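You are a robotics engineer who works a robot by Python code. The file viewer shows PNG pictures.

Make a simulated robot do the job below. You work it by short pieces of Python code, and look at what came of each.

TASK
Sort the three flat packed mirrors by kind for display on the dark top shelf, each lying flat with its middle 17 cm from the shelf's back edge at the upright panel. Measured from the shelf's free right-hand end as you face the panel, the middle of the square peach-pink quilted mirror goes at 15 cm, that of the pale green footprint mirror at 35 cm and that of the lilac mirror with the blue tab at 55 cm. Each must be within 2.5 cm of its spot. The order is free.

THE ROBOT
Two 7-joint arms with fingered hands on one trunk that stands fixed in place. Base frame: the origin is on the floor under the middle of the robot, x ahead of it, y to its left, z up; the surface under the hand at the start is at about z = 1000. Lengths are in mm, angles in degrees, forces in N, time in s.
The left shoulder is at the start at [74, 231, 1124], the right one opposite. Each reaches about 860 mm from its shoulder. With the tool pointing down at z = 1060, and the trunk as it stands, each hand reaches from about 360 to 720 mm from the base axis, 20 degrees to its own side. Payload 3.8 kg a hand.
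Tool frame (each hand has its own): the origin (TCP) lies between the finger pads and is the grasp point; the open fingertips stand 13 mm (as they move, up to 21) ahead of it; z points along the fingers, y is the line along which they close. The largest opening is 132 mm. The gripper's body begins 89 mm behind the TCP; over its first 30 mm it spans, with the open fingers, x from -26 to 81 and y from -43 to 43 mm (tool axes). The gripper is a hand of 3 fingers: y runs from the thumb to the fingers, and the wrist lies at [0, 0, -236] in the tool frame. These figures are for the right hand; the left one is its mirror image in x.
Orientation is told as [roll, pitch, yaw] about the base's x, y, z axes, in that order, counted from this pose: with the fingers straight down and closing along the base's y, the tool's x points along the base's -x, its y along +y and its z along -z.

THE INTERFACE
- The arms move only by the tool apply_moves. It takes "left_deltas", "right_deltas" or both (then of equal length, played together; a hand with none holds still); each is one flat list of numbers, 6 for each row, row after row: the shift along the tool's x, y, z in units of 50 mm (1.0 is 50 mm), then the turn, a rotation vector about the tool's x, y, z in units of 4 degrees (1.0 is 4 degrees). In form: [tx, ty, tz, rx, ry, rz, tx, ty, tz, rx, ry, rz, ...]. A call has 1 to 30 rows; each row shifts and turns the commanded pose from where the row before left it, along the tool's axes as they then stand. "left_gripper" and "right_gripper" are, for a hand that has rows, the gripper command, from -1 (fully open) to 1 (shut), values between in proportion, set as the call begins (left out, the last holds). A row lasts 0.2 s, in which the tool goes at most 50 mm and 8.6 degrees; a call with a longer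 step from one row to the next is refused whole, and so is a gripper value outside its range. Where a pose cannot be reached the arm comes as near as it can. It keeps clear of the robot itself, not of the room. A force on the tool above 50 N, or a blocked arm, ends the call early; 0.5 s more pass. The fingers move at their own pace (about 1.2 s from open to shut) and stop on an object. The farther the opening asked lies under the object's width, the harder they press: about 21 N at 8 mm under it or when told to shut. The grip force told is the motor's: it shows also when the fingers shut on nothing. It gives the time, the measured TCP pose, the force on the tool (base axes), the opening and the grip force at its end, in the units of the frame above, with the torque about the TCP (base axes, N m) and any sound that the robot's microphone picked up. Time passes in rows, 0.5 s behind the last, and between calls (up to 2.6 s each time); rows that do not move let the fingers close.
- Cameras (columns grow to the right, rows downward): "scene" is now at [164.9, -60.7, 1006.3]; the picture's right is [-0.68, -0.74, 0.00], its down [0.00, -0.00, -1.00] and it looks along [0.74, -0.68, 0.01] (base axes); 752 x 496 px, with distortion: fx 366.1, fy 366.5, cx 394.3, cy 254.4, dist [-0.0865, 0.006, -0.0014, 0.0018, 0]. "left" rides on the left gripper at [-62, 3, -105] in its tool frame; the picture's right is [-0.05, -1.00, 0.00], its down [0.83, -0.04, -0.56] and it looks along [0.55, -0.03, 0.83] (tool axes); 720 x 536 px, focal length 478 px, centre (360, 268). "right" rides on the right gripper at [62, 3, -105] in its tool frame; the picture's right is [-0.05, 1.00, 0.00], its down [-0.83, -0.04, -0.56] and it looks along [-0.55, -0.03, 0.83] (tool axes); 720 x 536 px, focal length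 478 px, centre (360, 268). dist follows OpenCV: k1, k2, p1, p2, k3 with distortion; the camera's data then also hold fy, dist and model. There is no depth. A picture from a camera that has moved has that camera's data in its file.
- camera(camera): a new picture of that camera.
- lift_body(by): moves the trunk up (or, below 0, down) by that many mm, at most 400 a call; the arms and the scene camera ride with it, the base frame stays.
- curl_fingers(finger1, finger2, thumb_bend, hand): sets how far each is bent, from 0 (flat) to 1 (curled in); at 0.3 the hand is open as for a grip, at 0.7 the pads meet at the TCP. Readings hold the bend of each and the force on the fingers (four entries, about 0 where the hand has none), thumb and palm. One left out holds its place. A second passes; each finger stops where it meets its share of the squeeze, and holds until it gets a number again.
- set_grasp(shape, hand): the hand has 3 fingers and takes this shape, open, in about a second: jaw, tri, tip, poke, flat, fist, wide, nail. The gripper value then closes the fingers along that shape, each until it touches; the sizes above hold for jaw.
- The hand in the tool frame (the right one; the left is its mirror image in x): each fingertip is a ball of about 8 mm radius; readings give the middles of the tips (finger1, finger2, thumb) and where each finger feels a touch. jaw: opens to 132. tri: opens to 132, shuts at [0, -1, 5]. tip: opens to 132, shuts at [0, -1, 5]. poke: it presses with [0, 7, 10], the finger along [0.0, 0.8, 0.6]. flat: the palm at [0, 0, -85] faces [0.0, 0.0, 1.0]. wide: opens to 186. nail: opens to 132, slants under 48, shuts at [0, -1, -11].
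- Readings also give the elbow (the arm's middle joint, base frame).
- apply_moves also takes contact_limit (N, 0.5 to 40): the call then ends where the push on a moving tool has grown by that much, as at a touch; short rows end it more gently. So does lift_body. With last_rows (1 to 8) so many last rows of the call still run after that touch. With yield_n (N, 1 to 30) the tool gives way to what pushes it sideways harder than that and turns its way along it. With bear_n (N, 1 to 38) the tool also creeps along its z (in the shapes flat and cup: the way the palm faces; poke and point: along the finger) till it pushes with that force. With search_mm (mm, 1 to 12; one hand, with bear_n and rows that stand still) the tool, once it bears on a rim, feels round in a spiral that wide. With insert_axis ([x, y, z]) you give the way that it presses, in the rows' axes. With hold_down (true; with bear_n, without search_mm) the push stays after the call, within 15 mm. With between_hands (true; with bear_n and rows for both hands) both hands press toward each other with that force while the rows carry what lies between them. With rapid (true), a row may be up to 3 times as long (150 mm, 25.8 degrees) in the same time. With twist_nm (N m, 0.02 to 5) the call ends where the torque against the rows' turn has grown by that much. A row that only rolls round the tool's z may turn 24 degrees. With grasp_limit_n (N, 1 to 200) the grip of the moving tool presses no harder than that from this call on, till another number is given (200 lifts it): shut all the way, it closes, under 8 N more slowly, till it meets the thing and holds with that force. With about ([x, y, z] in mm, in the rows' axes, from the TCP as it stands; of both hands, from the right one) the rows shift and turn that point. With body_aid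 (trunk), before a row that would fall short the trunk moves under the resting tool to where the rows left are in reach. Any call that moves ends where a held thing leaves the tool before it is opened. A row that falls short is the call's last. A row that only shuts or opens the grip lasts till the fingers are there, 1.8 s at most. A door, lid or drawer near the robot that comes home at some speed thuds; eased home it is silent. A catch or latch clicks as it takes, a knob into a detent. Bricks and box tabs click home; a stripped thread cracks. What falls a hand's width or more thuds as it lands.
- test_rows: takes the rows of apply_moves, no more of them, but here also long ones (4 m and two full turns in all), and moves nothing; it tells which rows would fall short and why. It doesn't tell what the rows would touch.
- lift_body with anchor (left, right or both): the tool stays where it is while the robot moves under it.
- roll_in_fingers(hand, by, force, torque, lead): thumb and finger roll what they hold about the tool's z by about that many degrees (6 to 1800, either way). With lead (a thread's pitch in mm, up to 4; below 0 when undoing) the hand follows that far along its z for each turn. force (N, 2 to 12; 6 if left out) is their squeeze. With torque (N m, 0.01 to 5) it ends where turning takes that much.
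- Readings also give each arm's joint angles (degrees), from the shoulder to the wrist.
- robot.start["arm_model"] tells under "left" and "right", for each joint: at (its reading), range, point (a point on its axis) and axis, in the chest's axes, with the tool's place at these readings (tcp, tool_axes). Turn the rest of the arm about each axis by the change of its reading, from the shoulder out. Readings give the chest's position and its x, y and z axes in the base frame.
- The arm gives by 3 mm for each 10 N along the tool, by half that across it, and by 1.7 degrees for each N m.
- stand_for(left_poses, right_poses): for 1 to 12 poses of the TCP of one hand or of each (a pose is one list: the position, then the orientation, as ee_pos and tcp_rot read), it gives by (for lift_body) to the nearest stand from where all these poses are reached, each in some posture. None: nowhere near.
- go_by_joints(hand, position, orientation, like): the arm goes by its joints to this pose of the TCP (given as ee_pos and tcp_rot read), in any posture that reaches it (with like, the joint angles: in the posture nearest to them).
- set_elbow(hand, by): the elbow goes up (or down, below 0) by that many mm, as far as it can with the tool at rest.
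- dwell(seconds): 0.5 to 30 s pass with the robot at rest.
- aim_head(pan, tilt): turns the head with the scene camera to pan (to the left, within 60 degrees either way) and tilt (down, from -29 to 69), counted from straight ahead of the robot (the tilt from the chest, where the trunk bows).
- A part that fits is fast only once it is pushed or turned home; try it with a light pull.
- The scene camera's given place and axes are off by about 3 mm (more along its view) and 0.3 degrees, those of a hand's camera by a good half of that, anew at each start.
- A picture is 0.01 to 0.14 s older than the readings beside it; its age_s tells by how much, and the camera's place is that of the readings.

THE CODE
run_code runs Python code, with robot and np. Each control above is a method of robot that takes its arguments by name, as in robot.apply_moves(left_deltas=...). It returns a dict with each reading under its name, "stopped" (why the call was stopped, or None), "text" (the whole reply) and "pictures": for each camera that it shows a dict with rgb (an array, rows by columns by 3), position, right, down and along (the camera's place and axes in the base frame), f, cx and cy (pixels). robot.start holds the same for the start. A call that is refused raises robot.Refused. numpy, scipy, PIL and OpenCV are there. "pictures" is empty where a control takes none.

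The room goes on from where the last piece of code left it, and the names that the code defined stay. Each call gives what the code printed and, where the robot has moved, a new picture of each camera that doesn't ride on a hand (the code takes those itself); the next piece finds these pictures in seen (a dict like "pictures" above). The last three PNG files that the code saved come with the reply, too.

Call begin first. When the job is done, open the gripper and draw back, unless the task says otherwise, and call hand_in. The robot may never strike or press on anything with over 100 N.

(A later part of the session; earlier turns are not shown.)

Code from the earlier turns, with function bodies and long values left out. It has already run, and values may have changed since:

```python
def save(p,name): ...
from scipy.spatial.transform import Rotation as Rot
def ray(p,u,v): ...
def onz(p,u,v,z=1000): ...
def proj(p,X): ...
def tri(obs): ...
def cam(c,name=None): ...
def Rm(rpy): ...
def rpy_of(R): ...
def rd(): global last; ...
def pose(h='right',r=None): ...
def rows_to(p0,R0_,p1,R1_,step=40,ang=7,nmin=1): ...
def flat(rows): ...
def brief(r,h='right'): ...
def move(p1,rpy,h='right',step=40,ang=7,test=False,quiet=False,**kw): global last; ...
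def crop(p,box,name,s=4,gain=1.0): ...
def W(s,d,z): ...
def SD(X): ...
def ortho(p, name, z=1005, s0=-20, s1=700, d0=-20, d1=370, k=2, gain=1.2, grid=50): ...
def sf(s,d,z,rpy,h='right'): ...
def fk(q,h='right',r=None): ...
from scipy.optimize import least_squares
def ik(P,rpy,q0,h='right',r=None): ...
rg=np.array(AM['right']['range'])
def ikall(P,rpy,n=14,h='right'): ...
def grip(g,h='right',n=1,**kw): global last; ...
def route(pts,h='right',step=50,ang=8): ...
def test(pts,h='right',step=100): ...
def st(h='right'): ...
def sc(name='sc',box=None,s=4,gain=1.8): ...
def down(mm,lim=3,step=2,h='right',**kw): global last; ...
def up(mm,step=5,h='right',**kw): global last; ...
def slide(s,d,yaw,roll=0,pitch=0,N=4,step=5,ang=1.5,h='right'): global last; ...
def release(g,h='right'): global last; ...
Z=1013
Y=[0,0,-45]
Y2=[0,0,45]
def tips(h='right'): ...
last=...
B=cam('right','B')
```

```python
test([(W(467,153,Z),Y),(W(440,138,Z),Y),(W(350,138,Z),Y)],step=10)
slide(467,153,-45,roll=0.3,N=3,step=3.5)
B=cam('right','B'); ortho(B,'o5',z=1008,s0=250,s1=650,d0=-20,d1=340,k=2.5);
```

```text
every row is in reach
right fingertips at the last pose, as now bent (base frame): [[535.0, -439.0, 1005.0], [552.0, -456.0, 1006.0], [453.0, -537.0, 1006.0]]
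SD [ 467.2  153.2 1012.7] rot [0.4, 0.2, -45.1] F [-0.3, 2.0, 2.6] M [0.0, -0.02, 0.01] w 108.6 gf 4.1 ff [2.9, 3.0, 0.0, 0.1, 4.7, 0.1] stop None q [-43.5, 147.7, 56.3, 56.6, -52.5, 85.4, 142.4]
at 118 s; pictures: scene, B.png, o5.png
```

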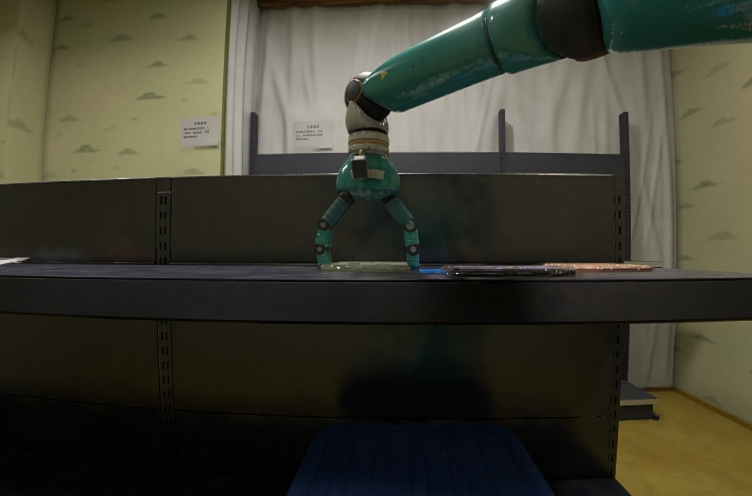

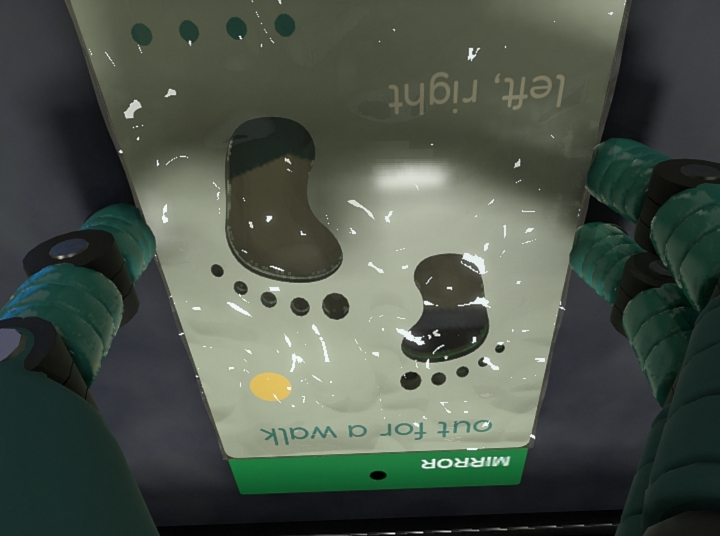

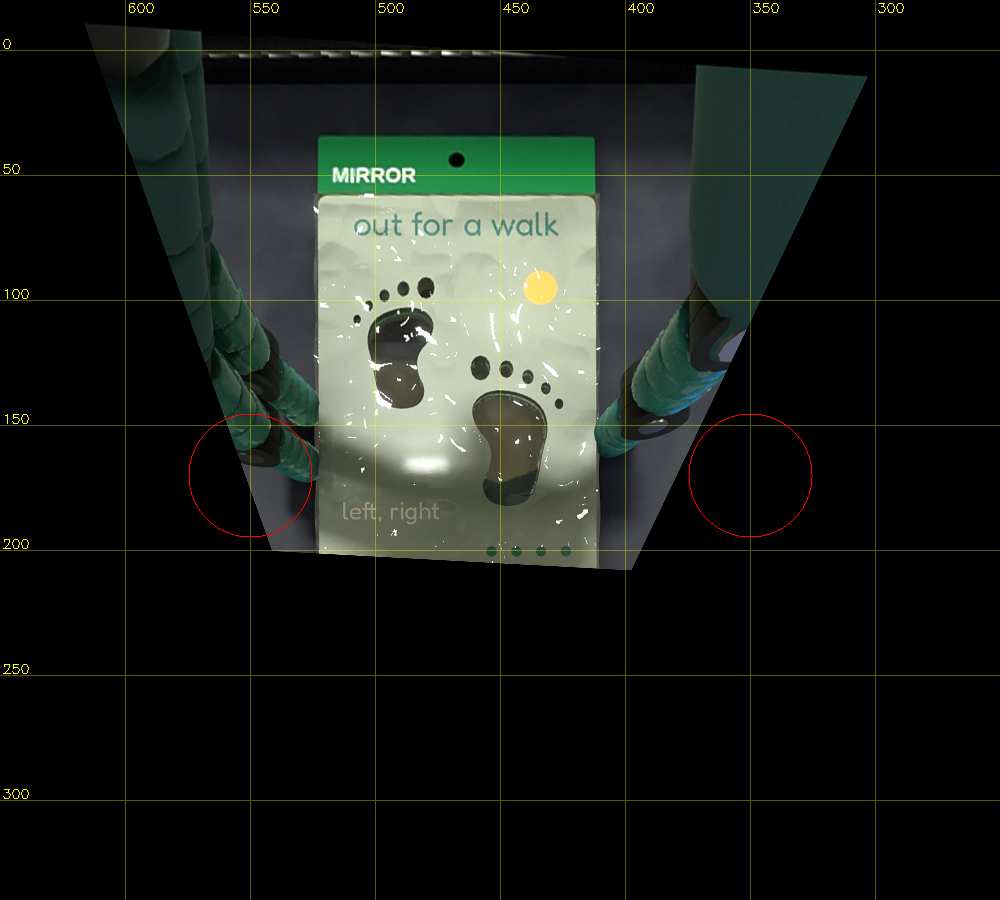

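```python
slide(440,138,-45,roll=0.3,N=3,step=3.5)
slide(350,138,-45,roll=0.3,N=3,step=3.5)
release(-0.93)
move(W(370,262,1120),[0.5,0,-45],step=25,quiet=True); st()
B=cam('right','B'); ortho(B,'o5',z=1007,s0=50,s1=650,d0=-20,d1=370,k=2);
```

```text
SD [ 440.4  135.9 1013.3] rot [0.4, -0.3, -45.0] F [0.8, 2.4, 3.4] M [0.0, 0.06, -0.06] w 108.5 gf 4.1 ff [2.9, 2.7, 0.0, 0.0, 5.7, 0.0] stop None q [-43.0, 144.9, 54.8, 56.7, -53.2, 85.2, 139.5]
SD [ 347.9  138.6 1013.3] rot [0.4, -0.1, -44.8] F [1.7, 0.0, 4.6] M [0.04, -0.03, -0.02] w 108.5 gf 4.0 ff [3.0, 3.0, 0.0, 0.0, 5.5, 0.0] stop None q [-34.6, 129.7, 50.4, 70.6, -59.5, 85.8, 138.7]
SD [ 348.2  139.8 1012.4] rot [0.3, 0.0, -44.8] F [-0.2, 0.0, 0.8] M [-0.03, 0.0, -0.01] w 128.0 gf 0.0 ff [0.1, 0.1, 0.0, 0.0, 0.6, 0.1] stop None q [-34.6, 129.7, 50.4, 70.7, -59.5, 85.8, 138.7]
SD [ 347.9  137.2 1029.2] rot [0.4, 0.0, -44.8] F [0.9, 0.1, 0.8] M [-0.02, 0.0, 0.0] w 128.4 gf 0.0 ff [0.0, 0.0, 0.0, 0.0, 0.0, 0.0] stop None q [-33.1, 130.1, 50.4, 69.2, -59.3, 87.9, 138.1]
SD [ 346.6  138.6 1087.6] rot [0.4, 0.0, -44.8] F [-0.9, 0.5, 1.0] M [0.02, 0.0, 0.02] w 128.4 gf 0.1 ff [0.1, 0.1, 0.1, 0.0, 0.0, 0.0] stop None q [-27.8, 133.1, 50.3, 61.7, -58.1, 96.2, 135.5]
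SD [ 371.8  262.2 1120.7] rot [0.5, -0.2, -44.9] F [-0.4, 0.2, -0.4] M [0.01, -0.02, 0.03] w 128.4 gf 0.1 ff [0.1, 0.0, 0.0, 0.0, 0.0, 0.1] stop None q [-13.3, 125.1, 55.9, 90.7, -59.1, 102.1, 161.7]
at 131 s; pictures: scene, B.png, o5.png
```

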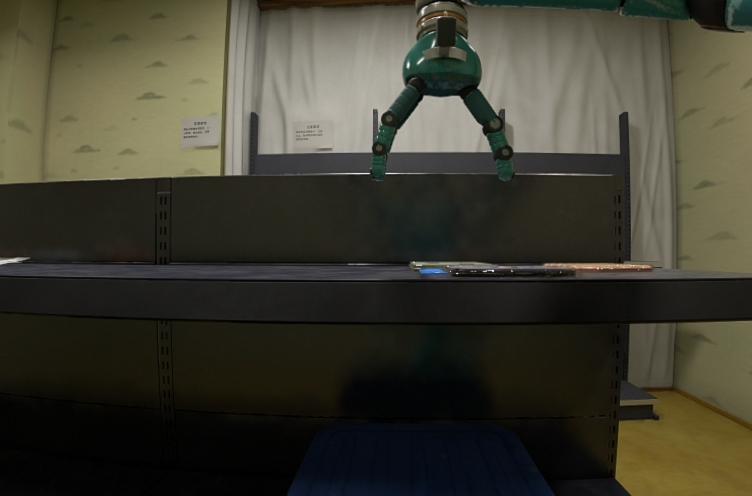

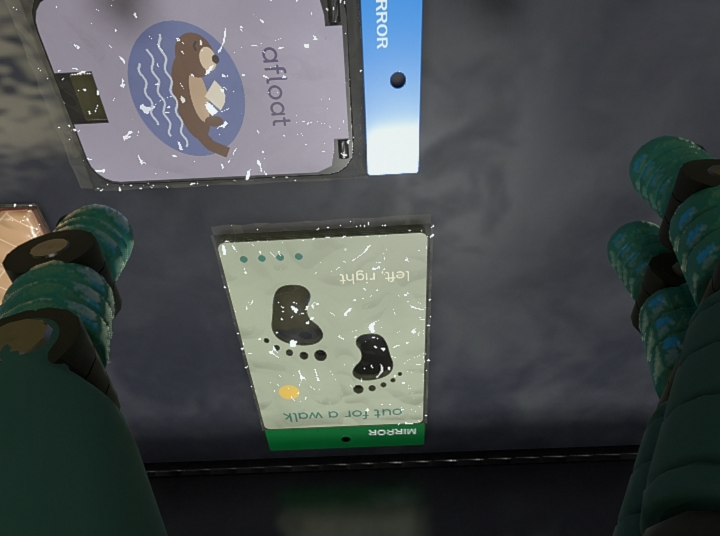

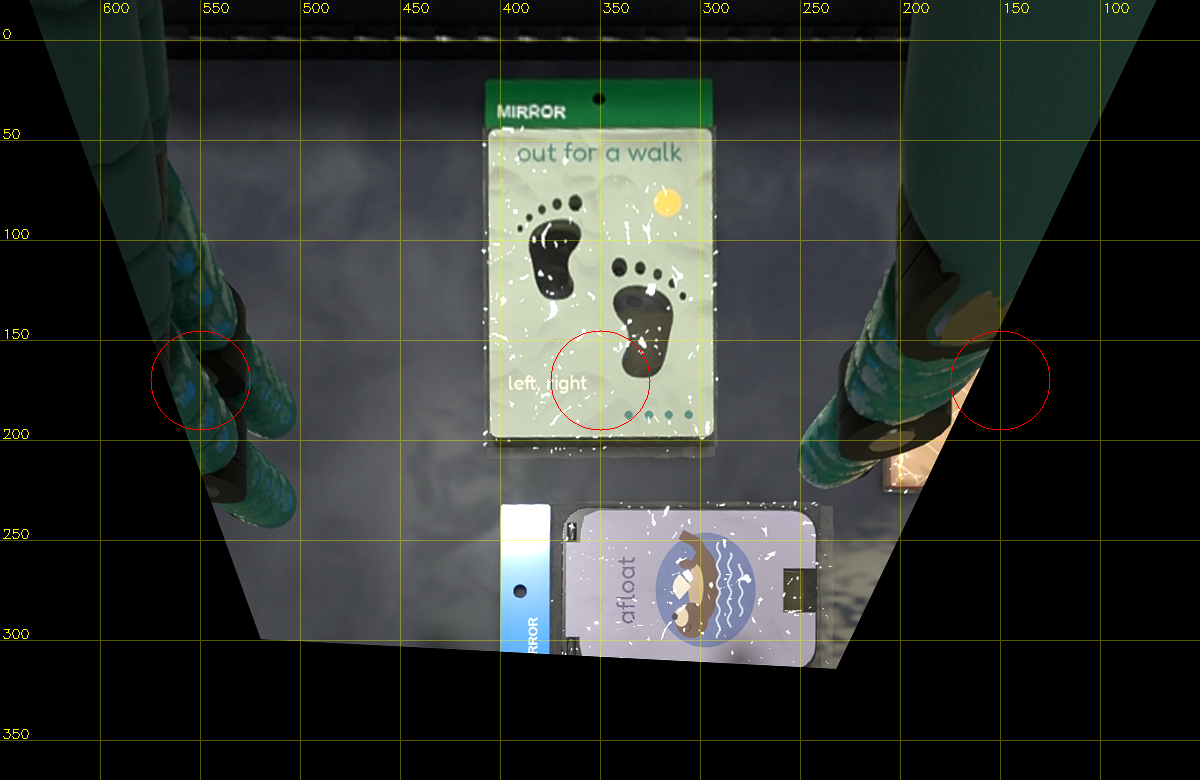

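```python
move(W(288,275,1070),[0.7,0,45],step=25,quiet=True,right_gripper=-0.43,grasp_limit_n=200); st()
move(W(288,275,1030),[0.7,0,45],step=10,quiet=True); st()
move(W(288,275.5,1028),[0.7,0,45],step=10,quiet=True); st(); print(tips())
test([(W(288,275,Z),Y2),(W(520,275,Z),Y2),(W(535,255,Z),[0,0,0]),(W(545,235,Z),Y),(W(550,193,Z),Y)],step=25)
B=cam('right','B'); ortho(B,'o5',z=1008,s0=150,s1=470,d0=120,d1=370,k=3);
```

```text
SD [ 287.3  274.2 1070.5] rot [0.8, -0.1, 44.9] F [-0.3, -0.1, 0.0] M [-0.01, 0.0, 0.0] w 93.3 gf 0.1 ff [0.0, 0.1, 0.0, 0.1, 0.0, 0.0] stop None q [-8.0, 105.7, 54.9, 105.7, -67.5, 108.5, 73.4]
SD [ 289.7  274.7 1030.5] rot [0.8, 0.0, 44.8] F [0.0, 0.2, 0.2] M [0.0, 0.02, -0.01] w 93.3 gf 0.1 ff [0.0, 0.0, 0.1, 0.0, 0.0, 0.1] stop None q [-15.1, 103.9, 55.8, 109.7, -70.1, 102.4, 73.8]
SD [ 286.5  276.7 1028. ] rot [0.9, 0.0, 45.2] F [0.4, 0.4, 0.2] M [0.03, -0.01, 0.01] w 93.3 gf 0.0 ff [0.0, 0.0, 0.0, 0.0, 0.0, 0.0] stop None q [-15.1, 103.1, 55.8, 110.5, -70.5, 102.6, 73.5]
[array([ 274.7,  331.7, 1023.1]), array([ 298.5,  332.1, 1022.5]), array([ 286.8,  221.5, 1023.1])]
right hand would fall short: row 14, 15, 16, 17, 18, 19 (row 14: joint 2 at its end (1 is at the shoulder); short by 6.0 mm and 7.0 degrees; another posture of the arm reaches the last pose; with body_aid the robot looks for a place from which the rows are in reach)
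right fingertips at the last pose, as now bent (base frame): [[633.0, -262.0, 1006.0], [650.0, -279.0, 1006.0], [563.0, -349.0, 1008.0]]
at 136 s; pictures: scene, B.png, o5.png
```

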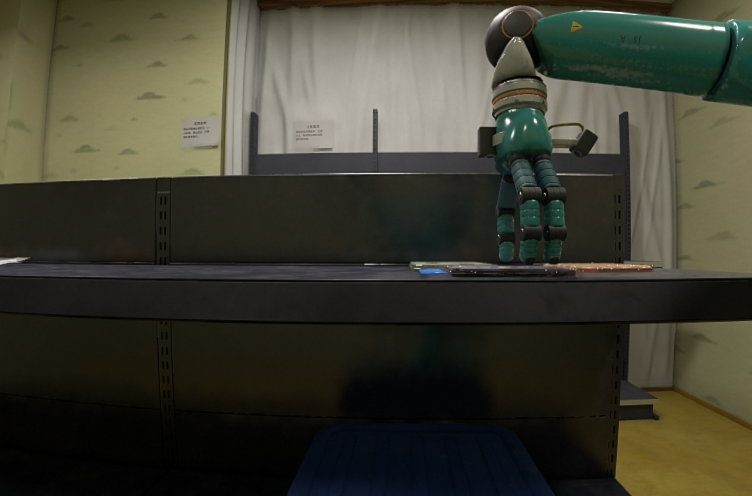

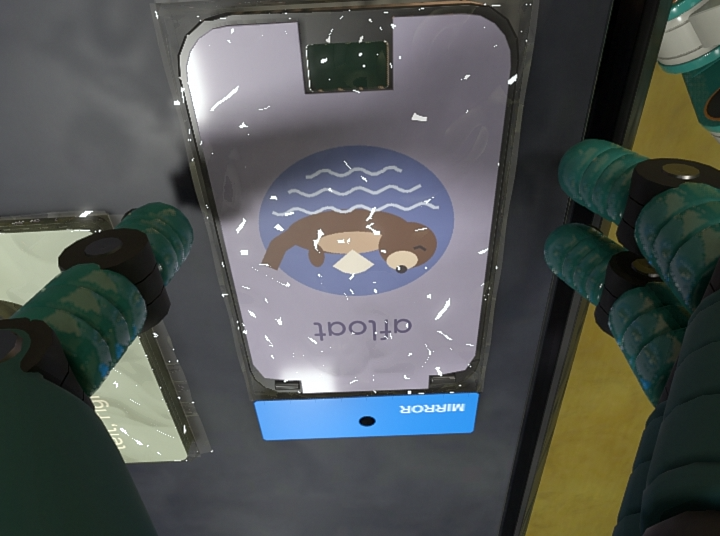

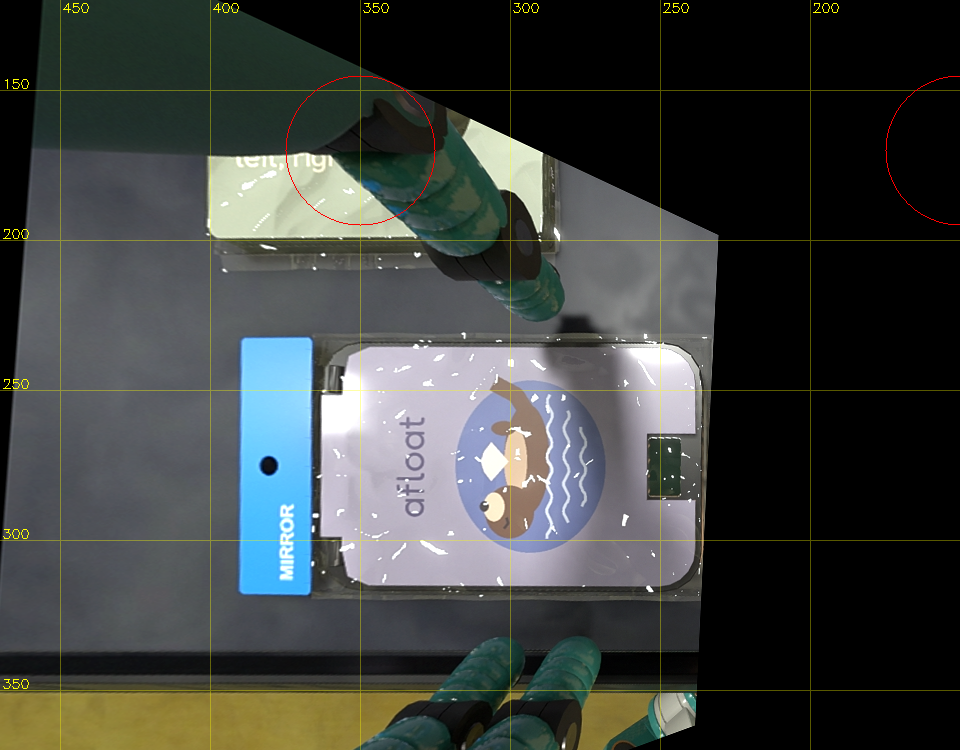

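```python
move(W(288,290,1100),[0.7,0,45],step=20,quiet=True); st()
def ik_q1(P,rpy,q0,q1):
    Rt=Rm(rpy)
    def f(x):
        q=np.r_[q1,x]; p,R,_=fk(q); return np.r_[p-P,Rot.from_matrix(R.T@Rt).as_rotvec()*300]
    s=least_squares(f,np.clip(q0[1:],rg[1:,0]+.1,rg[1:,1]-.1),bounds=(rg[1:,0],rg[1:,1])); return np.r_[q1,s.x],np.linalg.norm(s.fun)
P=W(288,290,1100); q=np.array(last['right_joint angles']); chain=[]
for q1 in (20,45,70,95,115,130):
    qn,e=ik_q1(P,[0.7,0,45],q,q1)
    dev=max(np.linalg.norm(fk(q+(qn-q)*t)[0]-P) for t in np.linspace(0,1,11))
    print(qn.round(0),round(e,1),'dev',round(dev),'elbow',fk(qn)[2][3].round(0)); chain.append(qn); q=qn
```

```text
SD [ 287.5  288.9 1098.1] rot [0.1, -0.1, 44.7] F [0.2, 0.3, 0.3] M [0.0, -0.01, 0.01] w 93.3 gf 0.1 ff [0.1, 0.0, 0.0, 0.0, 0.0, 0.1] stop None q [-9.1, 106.9, 61.2, 105.6, -65.0, 112.4, 76.4]
[ 20. 105.  34. 107. -65. 115.  78.] 1.6 dev 2 elbow [ 114. -547. 1200.]
[ 45. 106.   9. 106. -64. 115.  78.] 12.8 dev 11 elbow [ 125. -543. 1209.]
[ 70. 119. -26. 110. -58. 103.  71.] 0.0 dev 13 elbow [  81. -529. 1256.]
[ 95. 115. -47. 111. -61. 107.  74.] 0.0 dev 2 elbow [  92. -539. 1235.]
[115. 114. -66. 112. -63. 109.  75.] 0.0 dev 1 elbow [  96. -541. 1228.]
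[130. 114. -80. 112. -64. 110.  75.] 0.0 dev 0 elbow [  98. -543. 1224.]
at 137 s; pictures: scene
```

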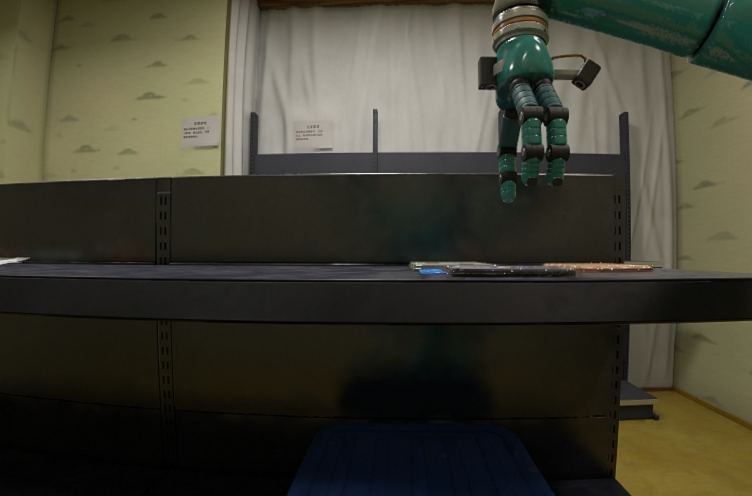

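```python
q=np.array(last['right_joint angles']); qn=chain[-1]
print('dev',max(np.linalg.norm(fk(q+(qn-q)*t)[0]-P) for t in np.linspace(0,1,21)))
last=robot.go_by_joints(hand='right',position=[float(x) for x in P],orientation=[0.7,0,45],like=[float(x) for x in qn]); st()
test([(W(288,275,Z),Y2),(W(520,275,Z),Y2),(W(535,255,Z),[0,0,0]),(W(545,235,Z),Y),(W(550,193,Z),Y)],step=25)
```

```text
dev 13.712670343995663
SD [ 287.5  289.8 1098.4] rot [0.8, 0.3, 44.8] F [-1.0, -0.5, -0.6] M [0.03, -0.02, 0.0] w 93.3 gf 0.1 ff [0.0, 0.0, 0.0, 0.0, 0.1, 0.0] stop None q [-24.4, 107.6, 75.3, 104.8, -64.9, 111.7, 75.8]
right hand would fall short: row 17, 18, 19, 20, 21, 22 (row 17: joint 2 at its end (1 is at the shoulder); short by 7.0 mm and 11.0 degrees; another posture of the arm reaches the last pose; with body_aid the robot looks for a place from which the rows are in reach)
right fingertips at the last pose, as now bent (base frame): [[633.0, -260.0, 1010.0], [650.0, -277.0, 1010.0], [563.0, -348.0, 1012.0]]
at 142 s; pictures: scene
```

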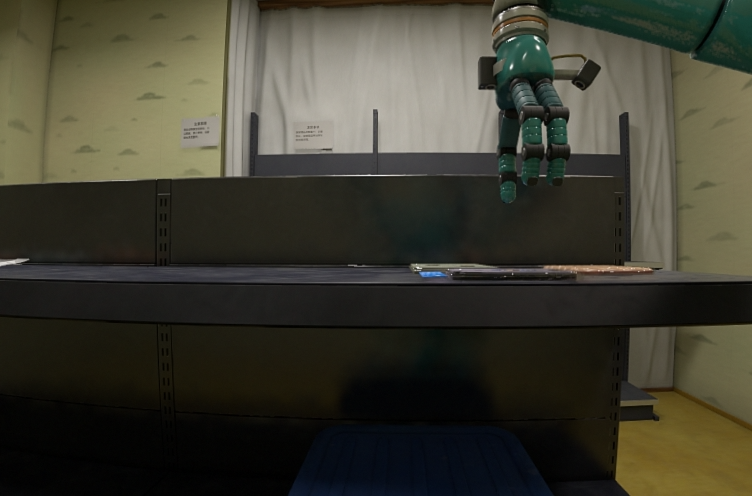

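```python
print(last['text'])
```

```text
clock: 142.5
left_ee_pos: [304.5, -6.6, 1278.1]
left_tcp_rot: [-0.1, 0.1, 0.1]
left_contact_force: [0.0, -0.4, -1.1]
left_moment: [-0.03, 0.07, 0.04]
left_width: 132.1
left_gripper_force: 0.0
left_shape: jaw
left_bend: [0.3, 0.3, 0.3]
left_finger forces: [0.1, 0.1, 0.1, 0.0, 0.0, 0.0]
left_fingertips: [[-12.0, 74.4, 4.8], [12.7, 73.8, 4.8], [-0.5, -75.1, 4.2]]
left_joint angles: [154.1, 41.9, -63.3, 82.7, -45.0, 115.0, 2.1]
left_elbow: [294.8, 255.0, 1367.9]
right_ee_pos: [348.5, -426.8, 1098.4]
right_tcp_rot: [0.8, 0.3, 44.8]
right_contact_force: [-1.0, -0.5, -0.6]
right_moment: [0.03, -0.02, 0.0]
right_width: 93.3
right_gripper_force: 0.1
right_shape: jaw
right_bend: [0.42, 0.42, 0.43]
right_finger forces: [0.0, 0.0, 0.0, 0.0, 0.1, 0.0]
right_fingertips: [[11.6, 55.0, 5.8], [-12.2, 55.3, 6.4], [-0.2, -55.2, 4.0]]
right_joint angles: [-24.4, 107.6, 75.3, 104.8, -64.9, 111.7, 75.8]
right_elbow: [104.1, -543.3, 1216.8]
trunk travel left (down, up): [-413.0, 69.0]
chest position: [28.1, 0.0, 1115.2]
chest axes: [[0.927, 0.0, -0.375], [0.0, 1.0, -0.0002], [0.375, 0.0001, 0.927]]
head pan, tilt: [-44.1, 0.1]
at 142 s; pictures: none, as the robot has not moved
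```

```python
q=np.array(last['right_joint angles'])
P=W(420,280,1090)
qn,e=ik_q1(P,[0.7,0,45],np.array([125,90,-85,100,-65,100,80.]),125); print(qn.round(),e)
for t in np.linspace(0,1,9):
    p,R,pts=fk(q+(qn-q)*t); print(SD(p),rpy_of(R).round(),pts[3].round())
```

```text
[125.  92. -78. 101. -67. 104.  85.] 2.6895503426147e-13
[ 287.8  290.3 1098.6] [ 1.  0. 45.] [ 102. -543. 1216.]
[ 287.7  281.6 1088.3] [ 2. -2. 42.] [ 102. -547. 1203.]
[ 295.9  274.8 1076.5] [ 4. -3. 40.] [ 110. -550. 1189.]
[ 312.5  270.6 1065.6] [ 6. -5. 40.] [ 125. -550. 1178.]
[ 335.7  269.5 1058.4] [ 7. -5. 41.] [ 145. -547. 1173.]
[ 362.2  271.4 1056.8] [ 7. -5. 42.] [ 168. -540. 1177.]
[ 387.8  275.2 1061.4] [ 7. -4. 44.] [ 190. -530. 1189.]
[ 408.1  278.8 1072.6] [ 4. -2. 45.] [ 207. -517. 1212.]
[ 420.  280. 1090.] [ 1.  0. 45.] [ 214. -503. 1241.]
at 142 s; pictures: none, as the robot has not moved
```

```python
P=W(420,280,1105)
qn,e=ik_q1(P,[0.7,0,45],qn,125); print(qn.round(),e)
last=robot.go_by_joints(hand='right',position=[float(x) for x in P],orientation=[0.7,0,45],like=[float(x) for x in qn]); st()
test([(W(288,275,1050),Y2),(W(288,275,Z),Y2),(W(520,275,Z),Y2),(W(535,255,Z),[0,0,0]),(W(545,235,Z),Y),(W(550,193,Z),Y)],step=30)
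```

```text
[125.  91. -75. 100. -66. 107.  85.] 2.3771844921481227e-13
SD [ 419.9  279.7 1103.5] rot [0.9, -0.2, 45.1] F [-0.1, 0.1, 0.2] M [0.01, 0.0, 0.0] w 93.3 gf 0.1 ff [0.0, 0.0, 0.0, 0.1, 0.1, 0.0] stop None q [119.7, 90.8, -69.6, 99.5, -67.1, 108.1, 85.4]
every row is in reach
right fingertips at the last pose, as now bent (base frame): [[633.0, -263.0, 1008.0], [650.0, -280.0, 1008.0], [563.0, -350.0, 1011.0]]
at 148 s; pictures: scene
```

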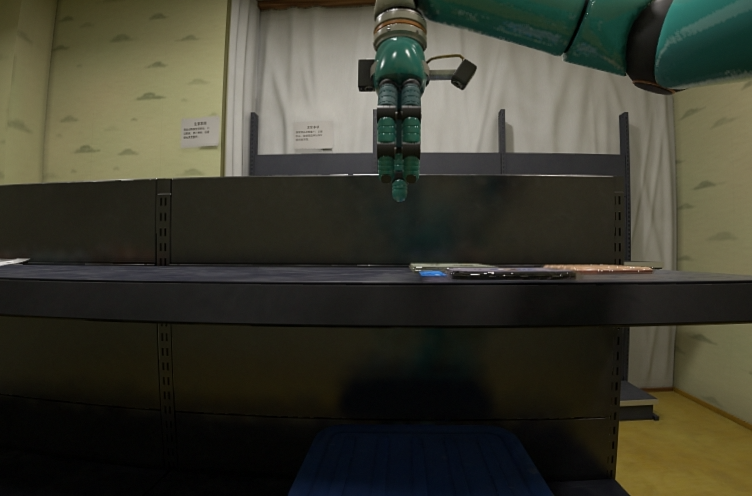

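```python
move(W(288,275,1050),[0.7,0,45],step=25,quiet=True); st()
move(W(288,275,1030),[0.7,0,45],step=10,quiet=True); st()
move(W(288,275,1028),[0.7,0,45],step=10,quiet=True); st(); print(tips())
test([(W(288,275,Z),Y2),(W(520,275,Z),Y2),(W(535,255,Z),[0,0,0]),(W(545,235,Z),Y),(W(550,193,Z),Y)],step=25)
B=cam('right','B')
```

```text
SD [ 287.2  278.3 1051.1] rot [0.7, -0.1, 45.0] F [-0.6, -0.5, 0.2] M [0.0, 0.0, -0.03] w 93.3 gf 0.1 ff [0.0, 0.0, 0.1, 0.0, 0.1, 0.0] stop None q [113.2, 116.3, -72.8, 114.6, -66.5, 101.0, 71.8]
SD [ 288.5  272.8 1030.7] rot [0.7, 0.0, 45.0] F [0.3, -0.1, 0.3] M [-0.03, -0.02, -0.01] w 93.3 gf 0.1 ff [0.0, 0.0, 0.0, 0.0, 0.1, 0.0] stop None q [110.8, 116.5, -74.6, 115.5, -67.9, 97.2, 71.1]
SD [ 288.   275.2 1028.6] rot [0.7, 0.0, 45.0] F [-0.8, 0.5, 0.2] M [-0.02, 0.03, -0.02] w 93.3 gf 0.1 ff [0.0, 0.0, 0.0, 0.1, 0.1, 0.0] stop None q [110.6, 116.8, -74.6, 116.1, -68.0, 96.8, 71.2]
[array([ 276.5,  330.3, 1023.5]), array([ 300.3,  330.6, 1022.9]), array([ 288.2,  220.1, 1023.9])]
every row is in reach
right fingertips at the last pose, as now bent (base frame): [[634.0, -263.0, 1005.0], [651.0, -280.0, 1005.0], [564.0, -350.0, 1008.0]]
at 151 s; pictures: scene, B.png
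```

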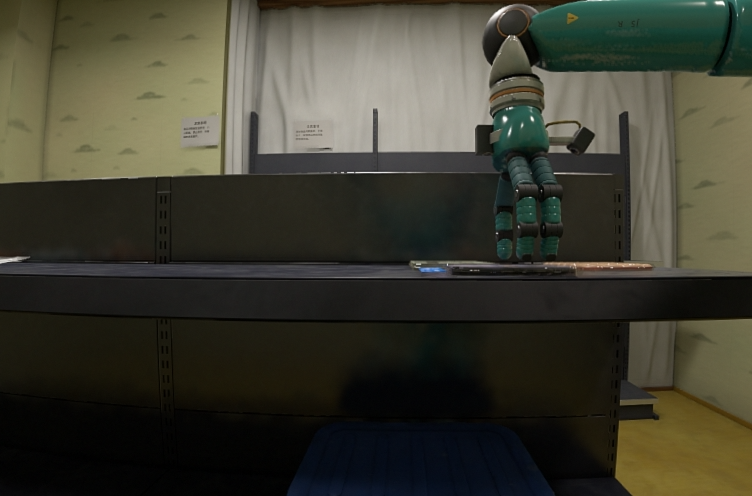

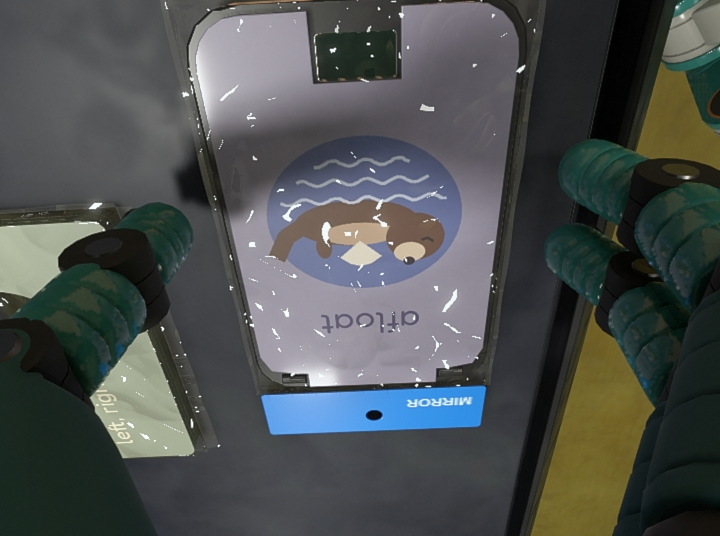

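```python
down(20,2.5,1.5); print(last.get('right_touch'),tips())
if SD(pose()[0])[2]<1016:
    last=robot.apply_moves(right_deltas=[0.]*6*8,right_gripper=0.05,grasp_limit_n=4,bear_n=3); st(); print(last['right_fingertips'],last.get('right_touch'))
    if 76<last['right_width']<86:
        slide(390,276,45,roll=0.7,N=3,step=3.6)
B=cam('right','B'); ortho(B,'o5',z=1008,s0=250,s1=650,d0=100,d1=370,k=2.5);
```

```text
SD [ 289.4  274.3 1013.2] rot [0.7, 0.0, 45.0] F [-0.2, -1.1, 0.1] M [0.02, -0.01, 0.02] w 93.7 gf 0.1 ff [0.0, 0.2, 0.1, 0.0, 0.2, 0.1] stop stopped in row 13 (right hand): the force on the tool changed by as much as was asked; the commanded pose now lies on the row's line, as far along as the tool got q [108.9, 117.1, -75.7, 117.1, -68.9, 94.1, 71.0]
None [array([ 277.4,  330. , 1009. ]), array([ 301.6,  329.7, 1007.5]), array([ 289.5,  219.2, 1008.5])]
SD [ 289.4  274.4 1013. ] rot [0.7, 0.0, 45.0] F [0.9, -0.3, 2.5] M [0.03, 0.02, -0.03] w 80.0 gf 3.7 ff [3.0, 2.1, 0.0, 0.1, 4.8, 0.0] stop None q [108.8, 117.1, -75.7, 117.1, -68.9, 94.0, 71.0]
[[12.3, 48.4, 5.0], [-11.9, 47.7, 4.5], [-0.5, -52.2, 3.6]] [[10.9, 44.0, 8.7], [-12.5, 43.6, 7.4], [-0.5, -46.4, 5.3]]
SD [ 390.1  276.1 1014.2] rot [0.7, 0.2, 44.9] F [-0.1, -0.6, 3.1] M [-0.01, 0.03, 0.02] w 80.0 gf 4.0 ff [3.0, 2.3, 0.0, 0.1, 4.9, 0.1] stop None q [109.3, 99.2, -72.3, 110.8, -70.9, 95.4, 83.3]
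at 163 s; pictures: scene, B.png, o5.png
```

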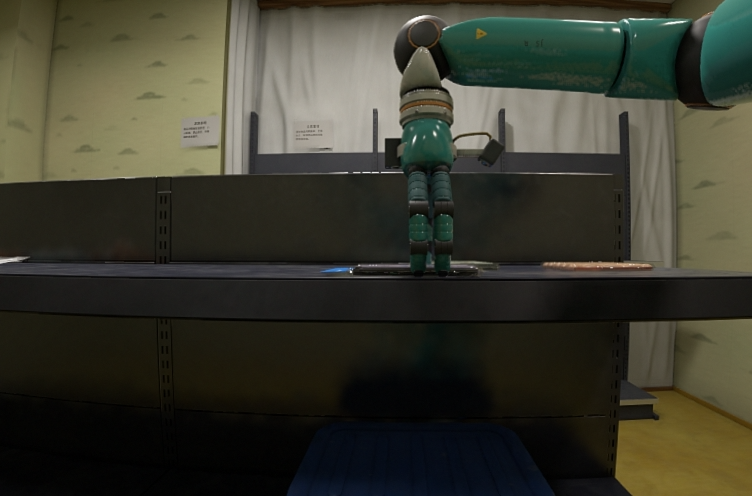

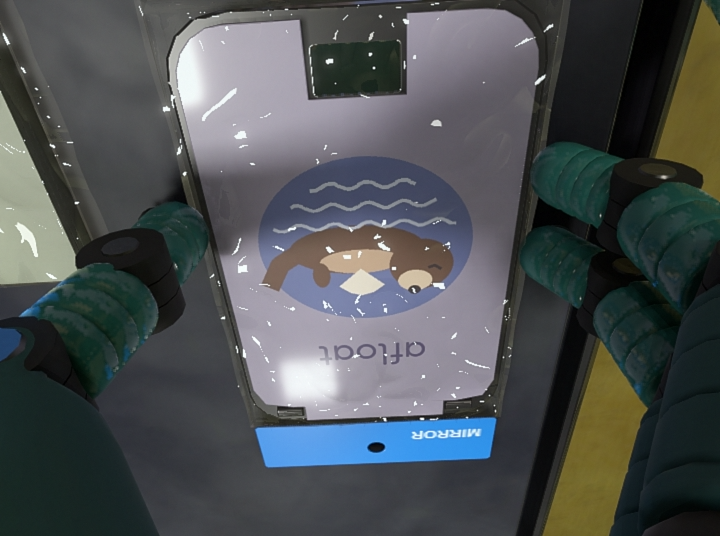

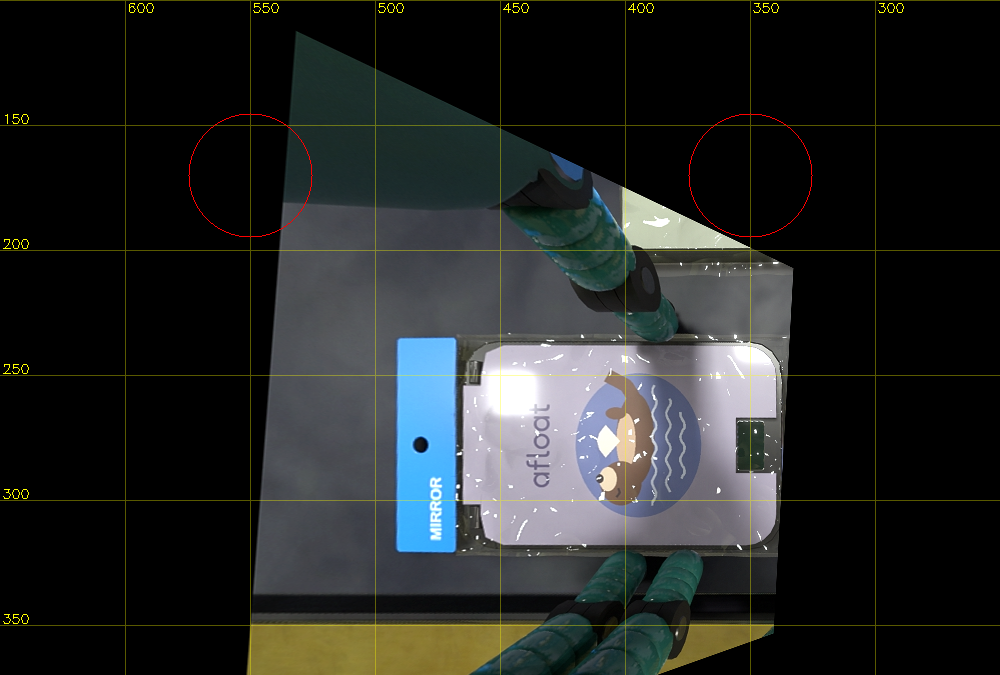

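```python
test([(W(475,274,Z),Y2),(W(530,235,Z),Y2),(W(545,205,Z),[0,0,0]),(W(550,187,Z),Y)],step=25)
ok=lambda: (not last['stopped']) and 76<last['right_width']<86
slide(475,274,45,roll=0.7,N=3,step=3.6)
if ok(): slide(530,235,45,roll=0.7,N=3,step=3.6)
if ok(): slide(545,205,0,roll=0.7,N=3,step=3.6,ang=2)
if ok(): slide(550,187,-45,roll=0.7,N=3,step=3.6,ang=2)
B=cam('right','B'); ortho(B,'o5',z=1008,s0=350,s1=750,d0=-20,d1=340,k=2.5);
```

```text
every row is in reach
right fingertips at the last pose, as now bent (base frame): [[631.0, -272.0, 1007.0], [648.0, -289.0, 1007.0], [569.0, -351.0, 1008.0]]
SD [ 473.8  274.3 1013.2] rot [0.6, 0.2, 45.0] F [-1.7, -1.1, 2.6] M [0.02, 0.05, 0.03] w 80.0 gf 3.8 ff [3.1, 2.5, 0.0, 0.1, 5.2, 0.0] stop None q [110.9, 83.9, -71.7, 100.3, -73.9, 97.3, 88.2]
SD [ 528.9  234.9 1014.1] rot [0.6, 0.2, 45.0] F [-0.1, -0.4, 2.5] M [0.0, 0.04, 0.02] w 80.0 gf 3.6 ff [3.1, 2.5, 0.0, 0.0, 5.1, 0.1] stop None q [112.1, 72.5, -72.5, 82.3, -77.8, 99.3, 81.4]
SD [ 544.2  203.  1012.9] rot [0.8, -0.2, -0.3] F [-0.8, 0.4, 2.9] M [-0.03, 0.01, 0.07] w 79.9 gf 4.3 ff [3.5, 2.2, 0.0, 0.1, 5.9, 0.0] stop None q [113.2, 68.6, -74.3, 72.3, -79.2, 98.6, 120.4]
SD [ 551.1  189.4 1014.7] rot [0.8, 0.2, -44.7] F [-1.1, -0.3, 1.3] M [-0.02, -0.02, 0.07] w 79.9 gf 4.3 ff [3.2, 2.2, 0.0, 0.1, 5.3, 0.0] stop None q [114.2, 66.7, -75.9, 67.2, -79.6, 98.2, 161.6]
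at 182 s; pictures: scene, B.png, o5.png
```

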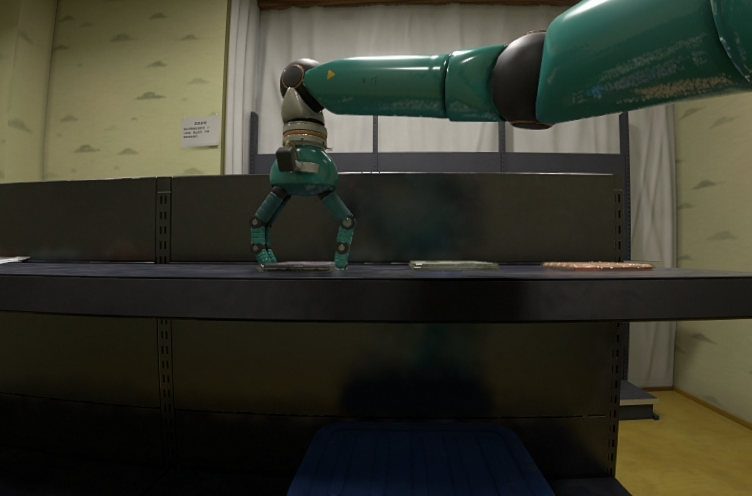

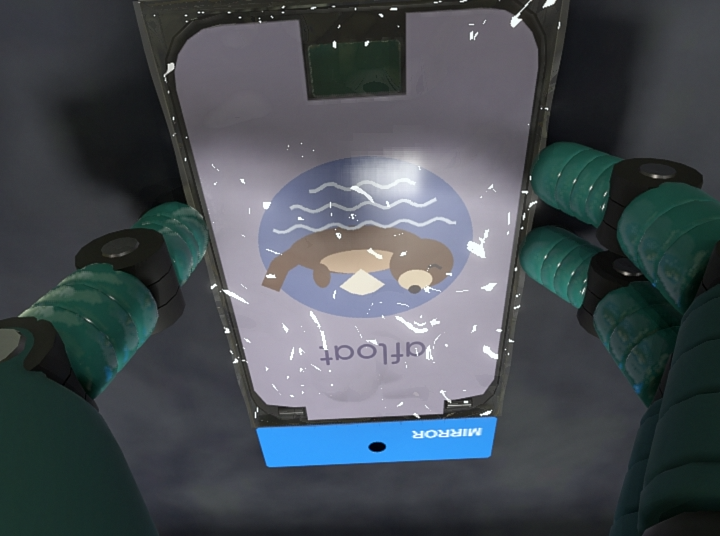

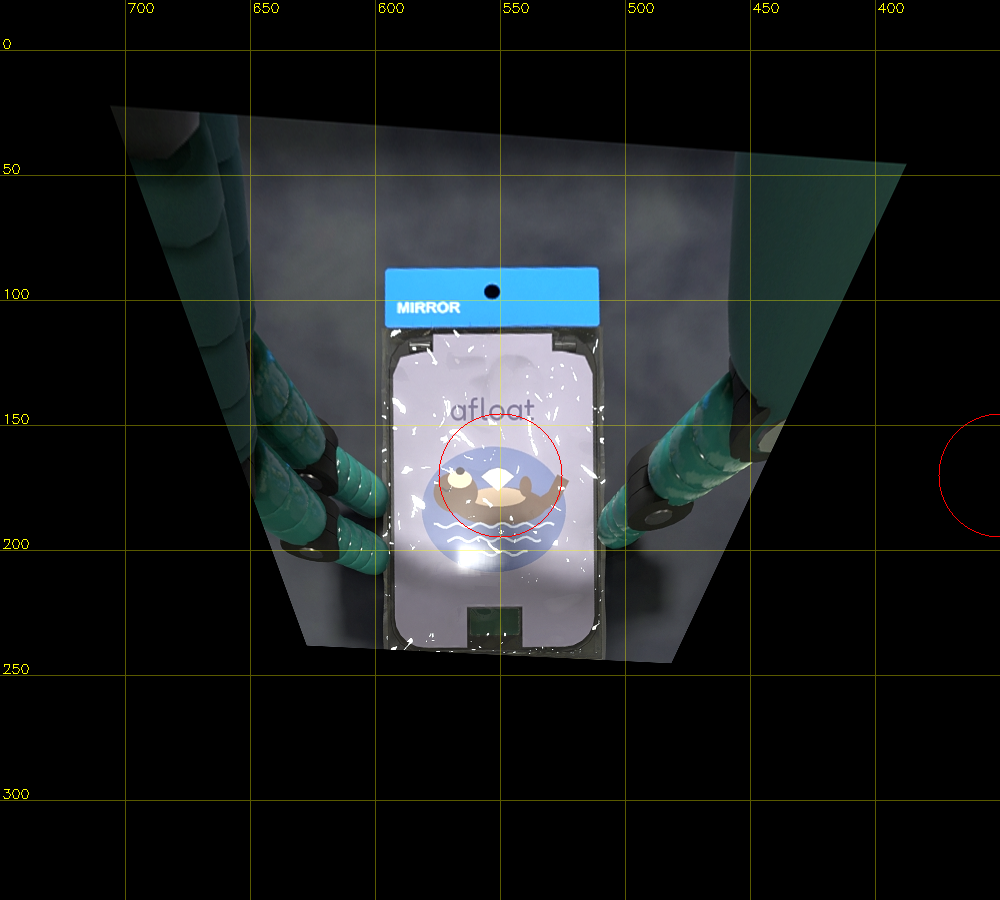

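```python
slide(548.5,187,-45,roll=0.7,N=3,step=1.5)
release(-0.53)
B=cam('right','B'); ortho(B,'o4',z=1007,s0=300,s1=750,d0=-20,d1=340,k=2.5);
move(W(350,138,1070),[0.4,0,-45],step=25,quiet=True,right_gripper=-0.96,grasp_limit_n=200); st()
move(W(350,138,1030),[0.4,0,-45],step=10,quiet=True); st()
move(W(349.5,138,1028),[0.4,0,-45],step=10,quiet=True); st(); print(tips())
B=cam('right'); ortho(B,'o5',z=1008,s0=200,s1=500,d0=-20,d1=260,k=3);
```

```text
SD [ 548.4  186.3 1012.9] rot [0.8, -0.2, -45.2] F [0.3, 1.5, 4.3] M [-0.01, 0.1, -0.07] w 80.0 gf 3.8 ff [3.3, 2.1, 0.0, 0.0, 7.0, 0.0] stop None q [114.1, 66.9, -75.9, 67.2, -79.8, 98.1, 161.7]
SD [ 548.2  186.3 1013. ] rot [0.8, -0.2, -45.2] F [0.2, 0.3, -0.1] M [-0.02, 0.06, 0.01] w 99.1 gf 0.0 ff [0.0, 0.0, 0.1, 0.0, 0.3, 0.0] stop None q [114.1, 67.0, -75.9, 67.3, -79.8, 98.1, 161.8]
SD [ 548.5  187.  1027.9] rot [0.8, -0.2, -45.2] F [-0.5, 0.6, -0.1] M [0.03, 0.01, -0.01] w 100.2 gf 0.0 ff [0.0, 0.0, 0.0, 0.1, 0.0, 0.0] stop None q [115.5, 66.9, -75.6, 66.2, -79.6, 99.8, 161.3]
SD [ 549.5  185.7 1090.2] rot [0.9, -0.2, -45.0] F [-0.5, 0.8, 0.5] M [-0.03, 0.0, 0.02] w 100.2 gf 0.0 ff [0.0, 0.1, 0.1, 0.0, 0.0, 0.0] stop None q [122.0, 64.1, -74.9, 57.9, -79.9, 107.0, 158.0]
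SD [ 349.6  138.9 1067.4] rot [0.3, -0.3, -44.9] F [0.6, 0.1, 0.3] M [0.02, -0.01, -0.01] w 128.5 gf 0.1 ff [0.0, 0.0, 0.1, 0.0, 0.1, 0.0] stop None q [116.1, 93.7, -77.7, 76.2, -76.6, 104.3, 145.3]
SD [ 348.7  138.7 1030.6] rot [0.2, 0.3, -45.1] F [0.3, -1.5, 0.3] M [0.01, -0.01, -0.01] w 128.5 gf 0.1 ff [0.0, 0.0, 0.1, 0.1, 0.0, 0.0] stop None q [111.6, 94.8, -78.6, 79.1, -75.8, 99.1, 145.8]
SD [ 350.8  138.7 1028.2] rot [0.2, 0.3, -45.1] F [0.1, -0.3, -1.2] M [-0.03, -0.02, 0.03] w 128.5 gf 0.0 ff [0.0, 0.0, 0.0, 0.1, 0.1, 0.1] stop None q [111.3, 94.5, -78.6, 79.0, -75.9, 98.7, 145.7]
[array([ 422.9,  149.9, 1023.5]), array([ 423.4,  127.3, 1023.8]), array([ 277. ,  138.6, 1024.3])]
at 192 s; pictures: scene, B.png, o4.png, o5.png
```

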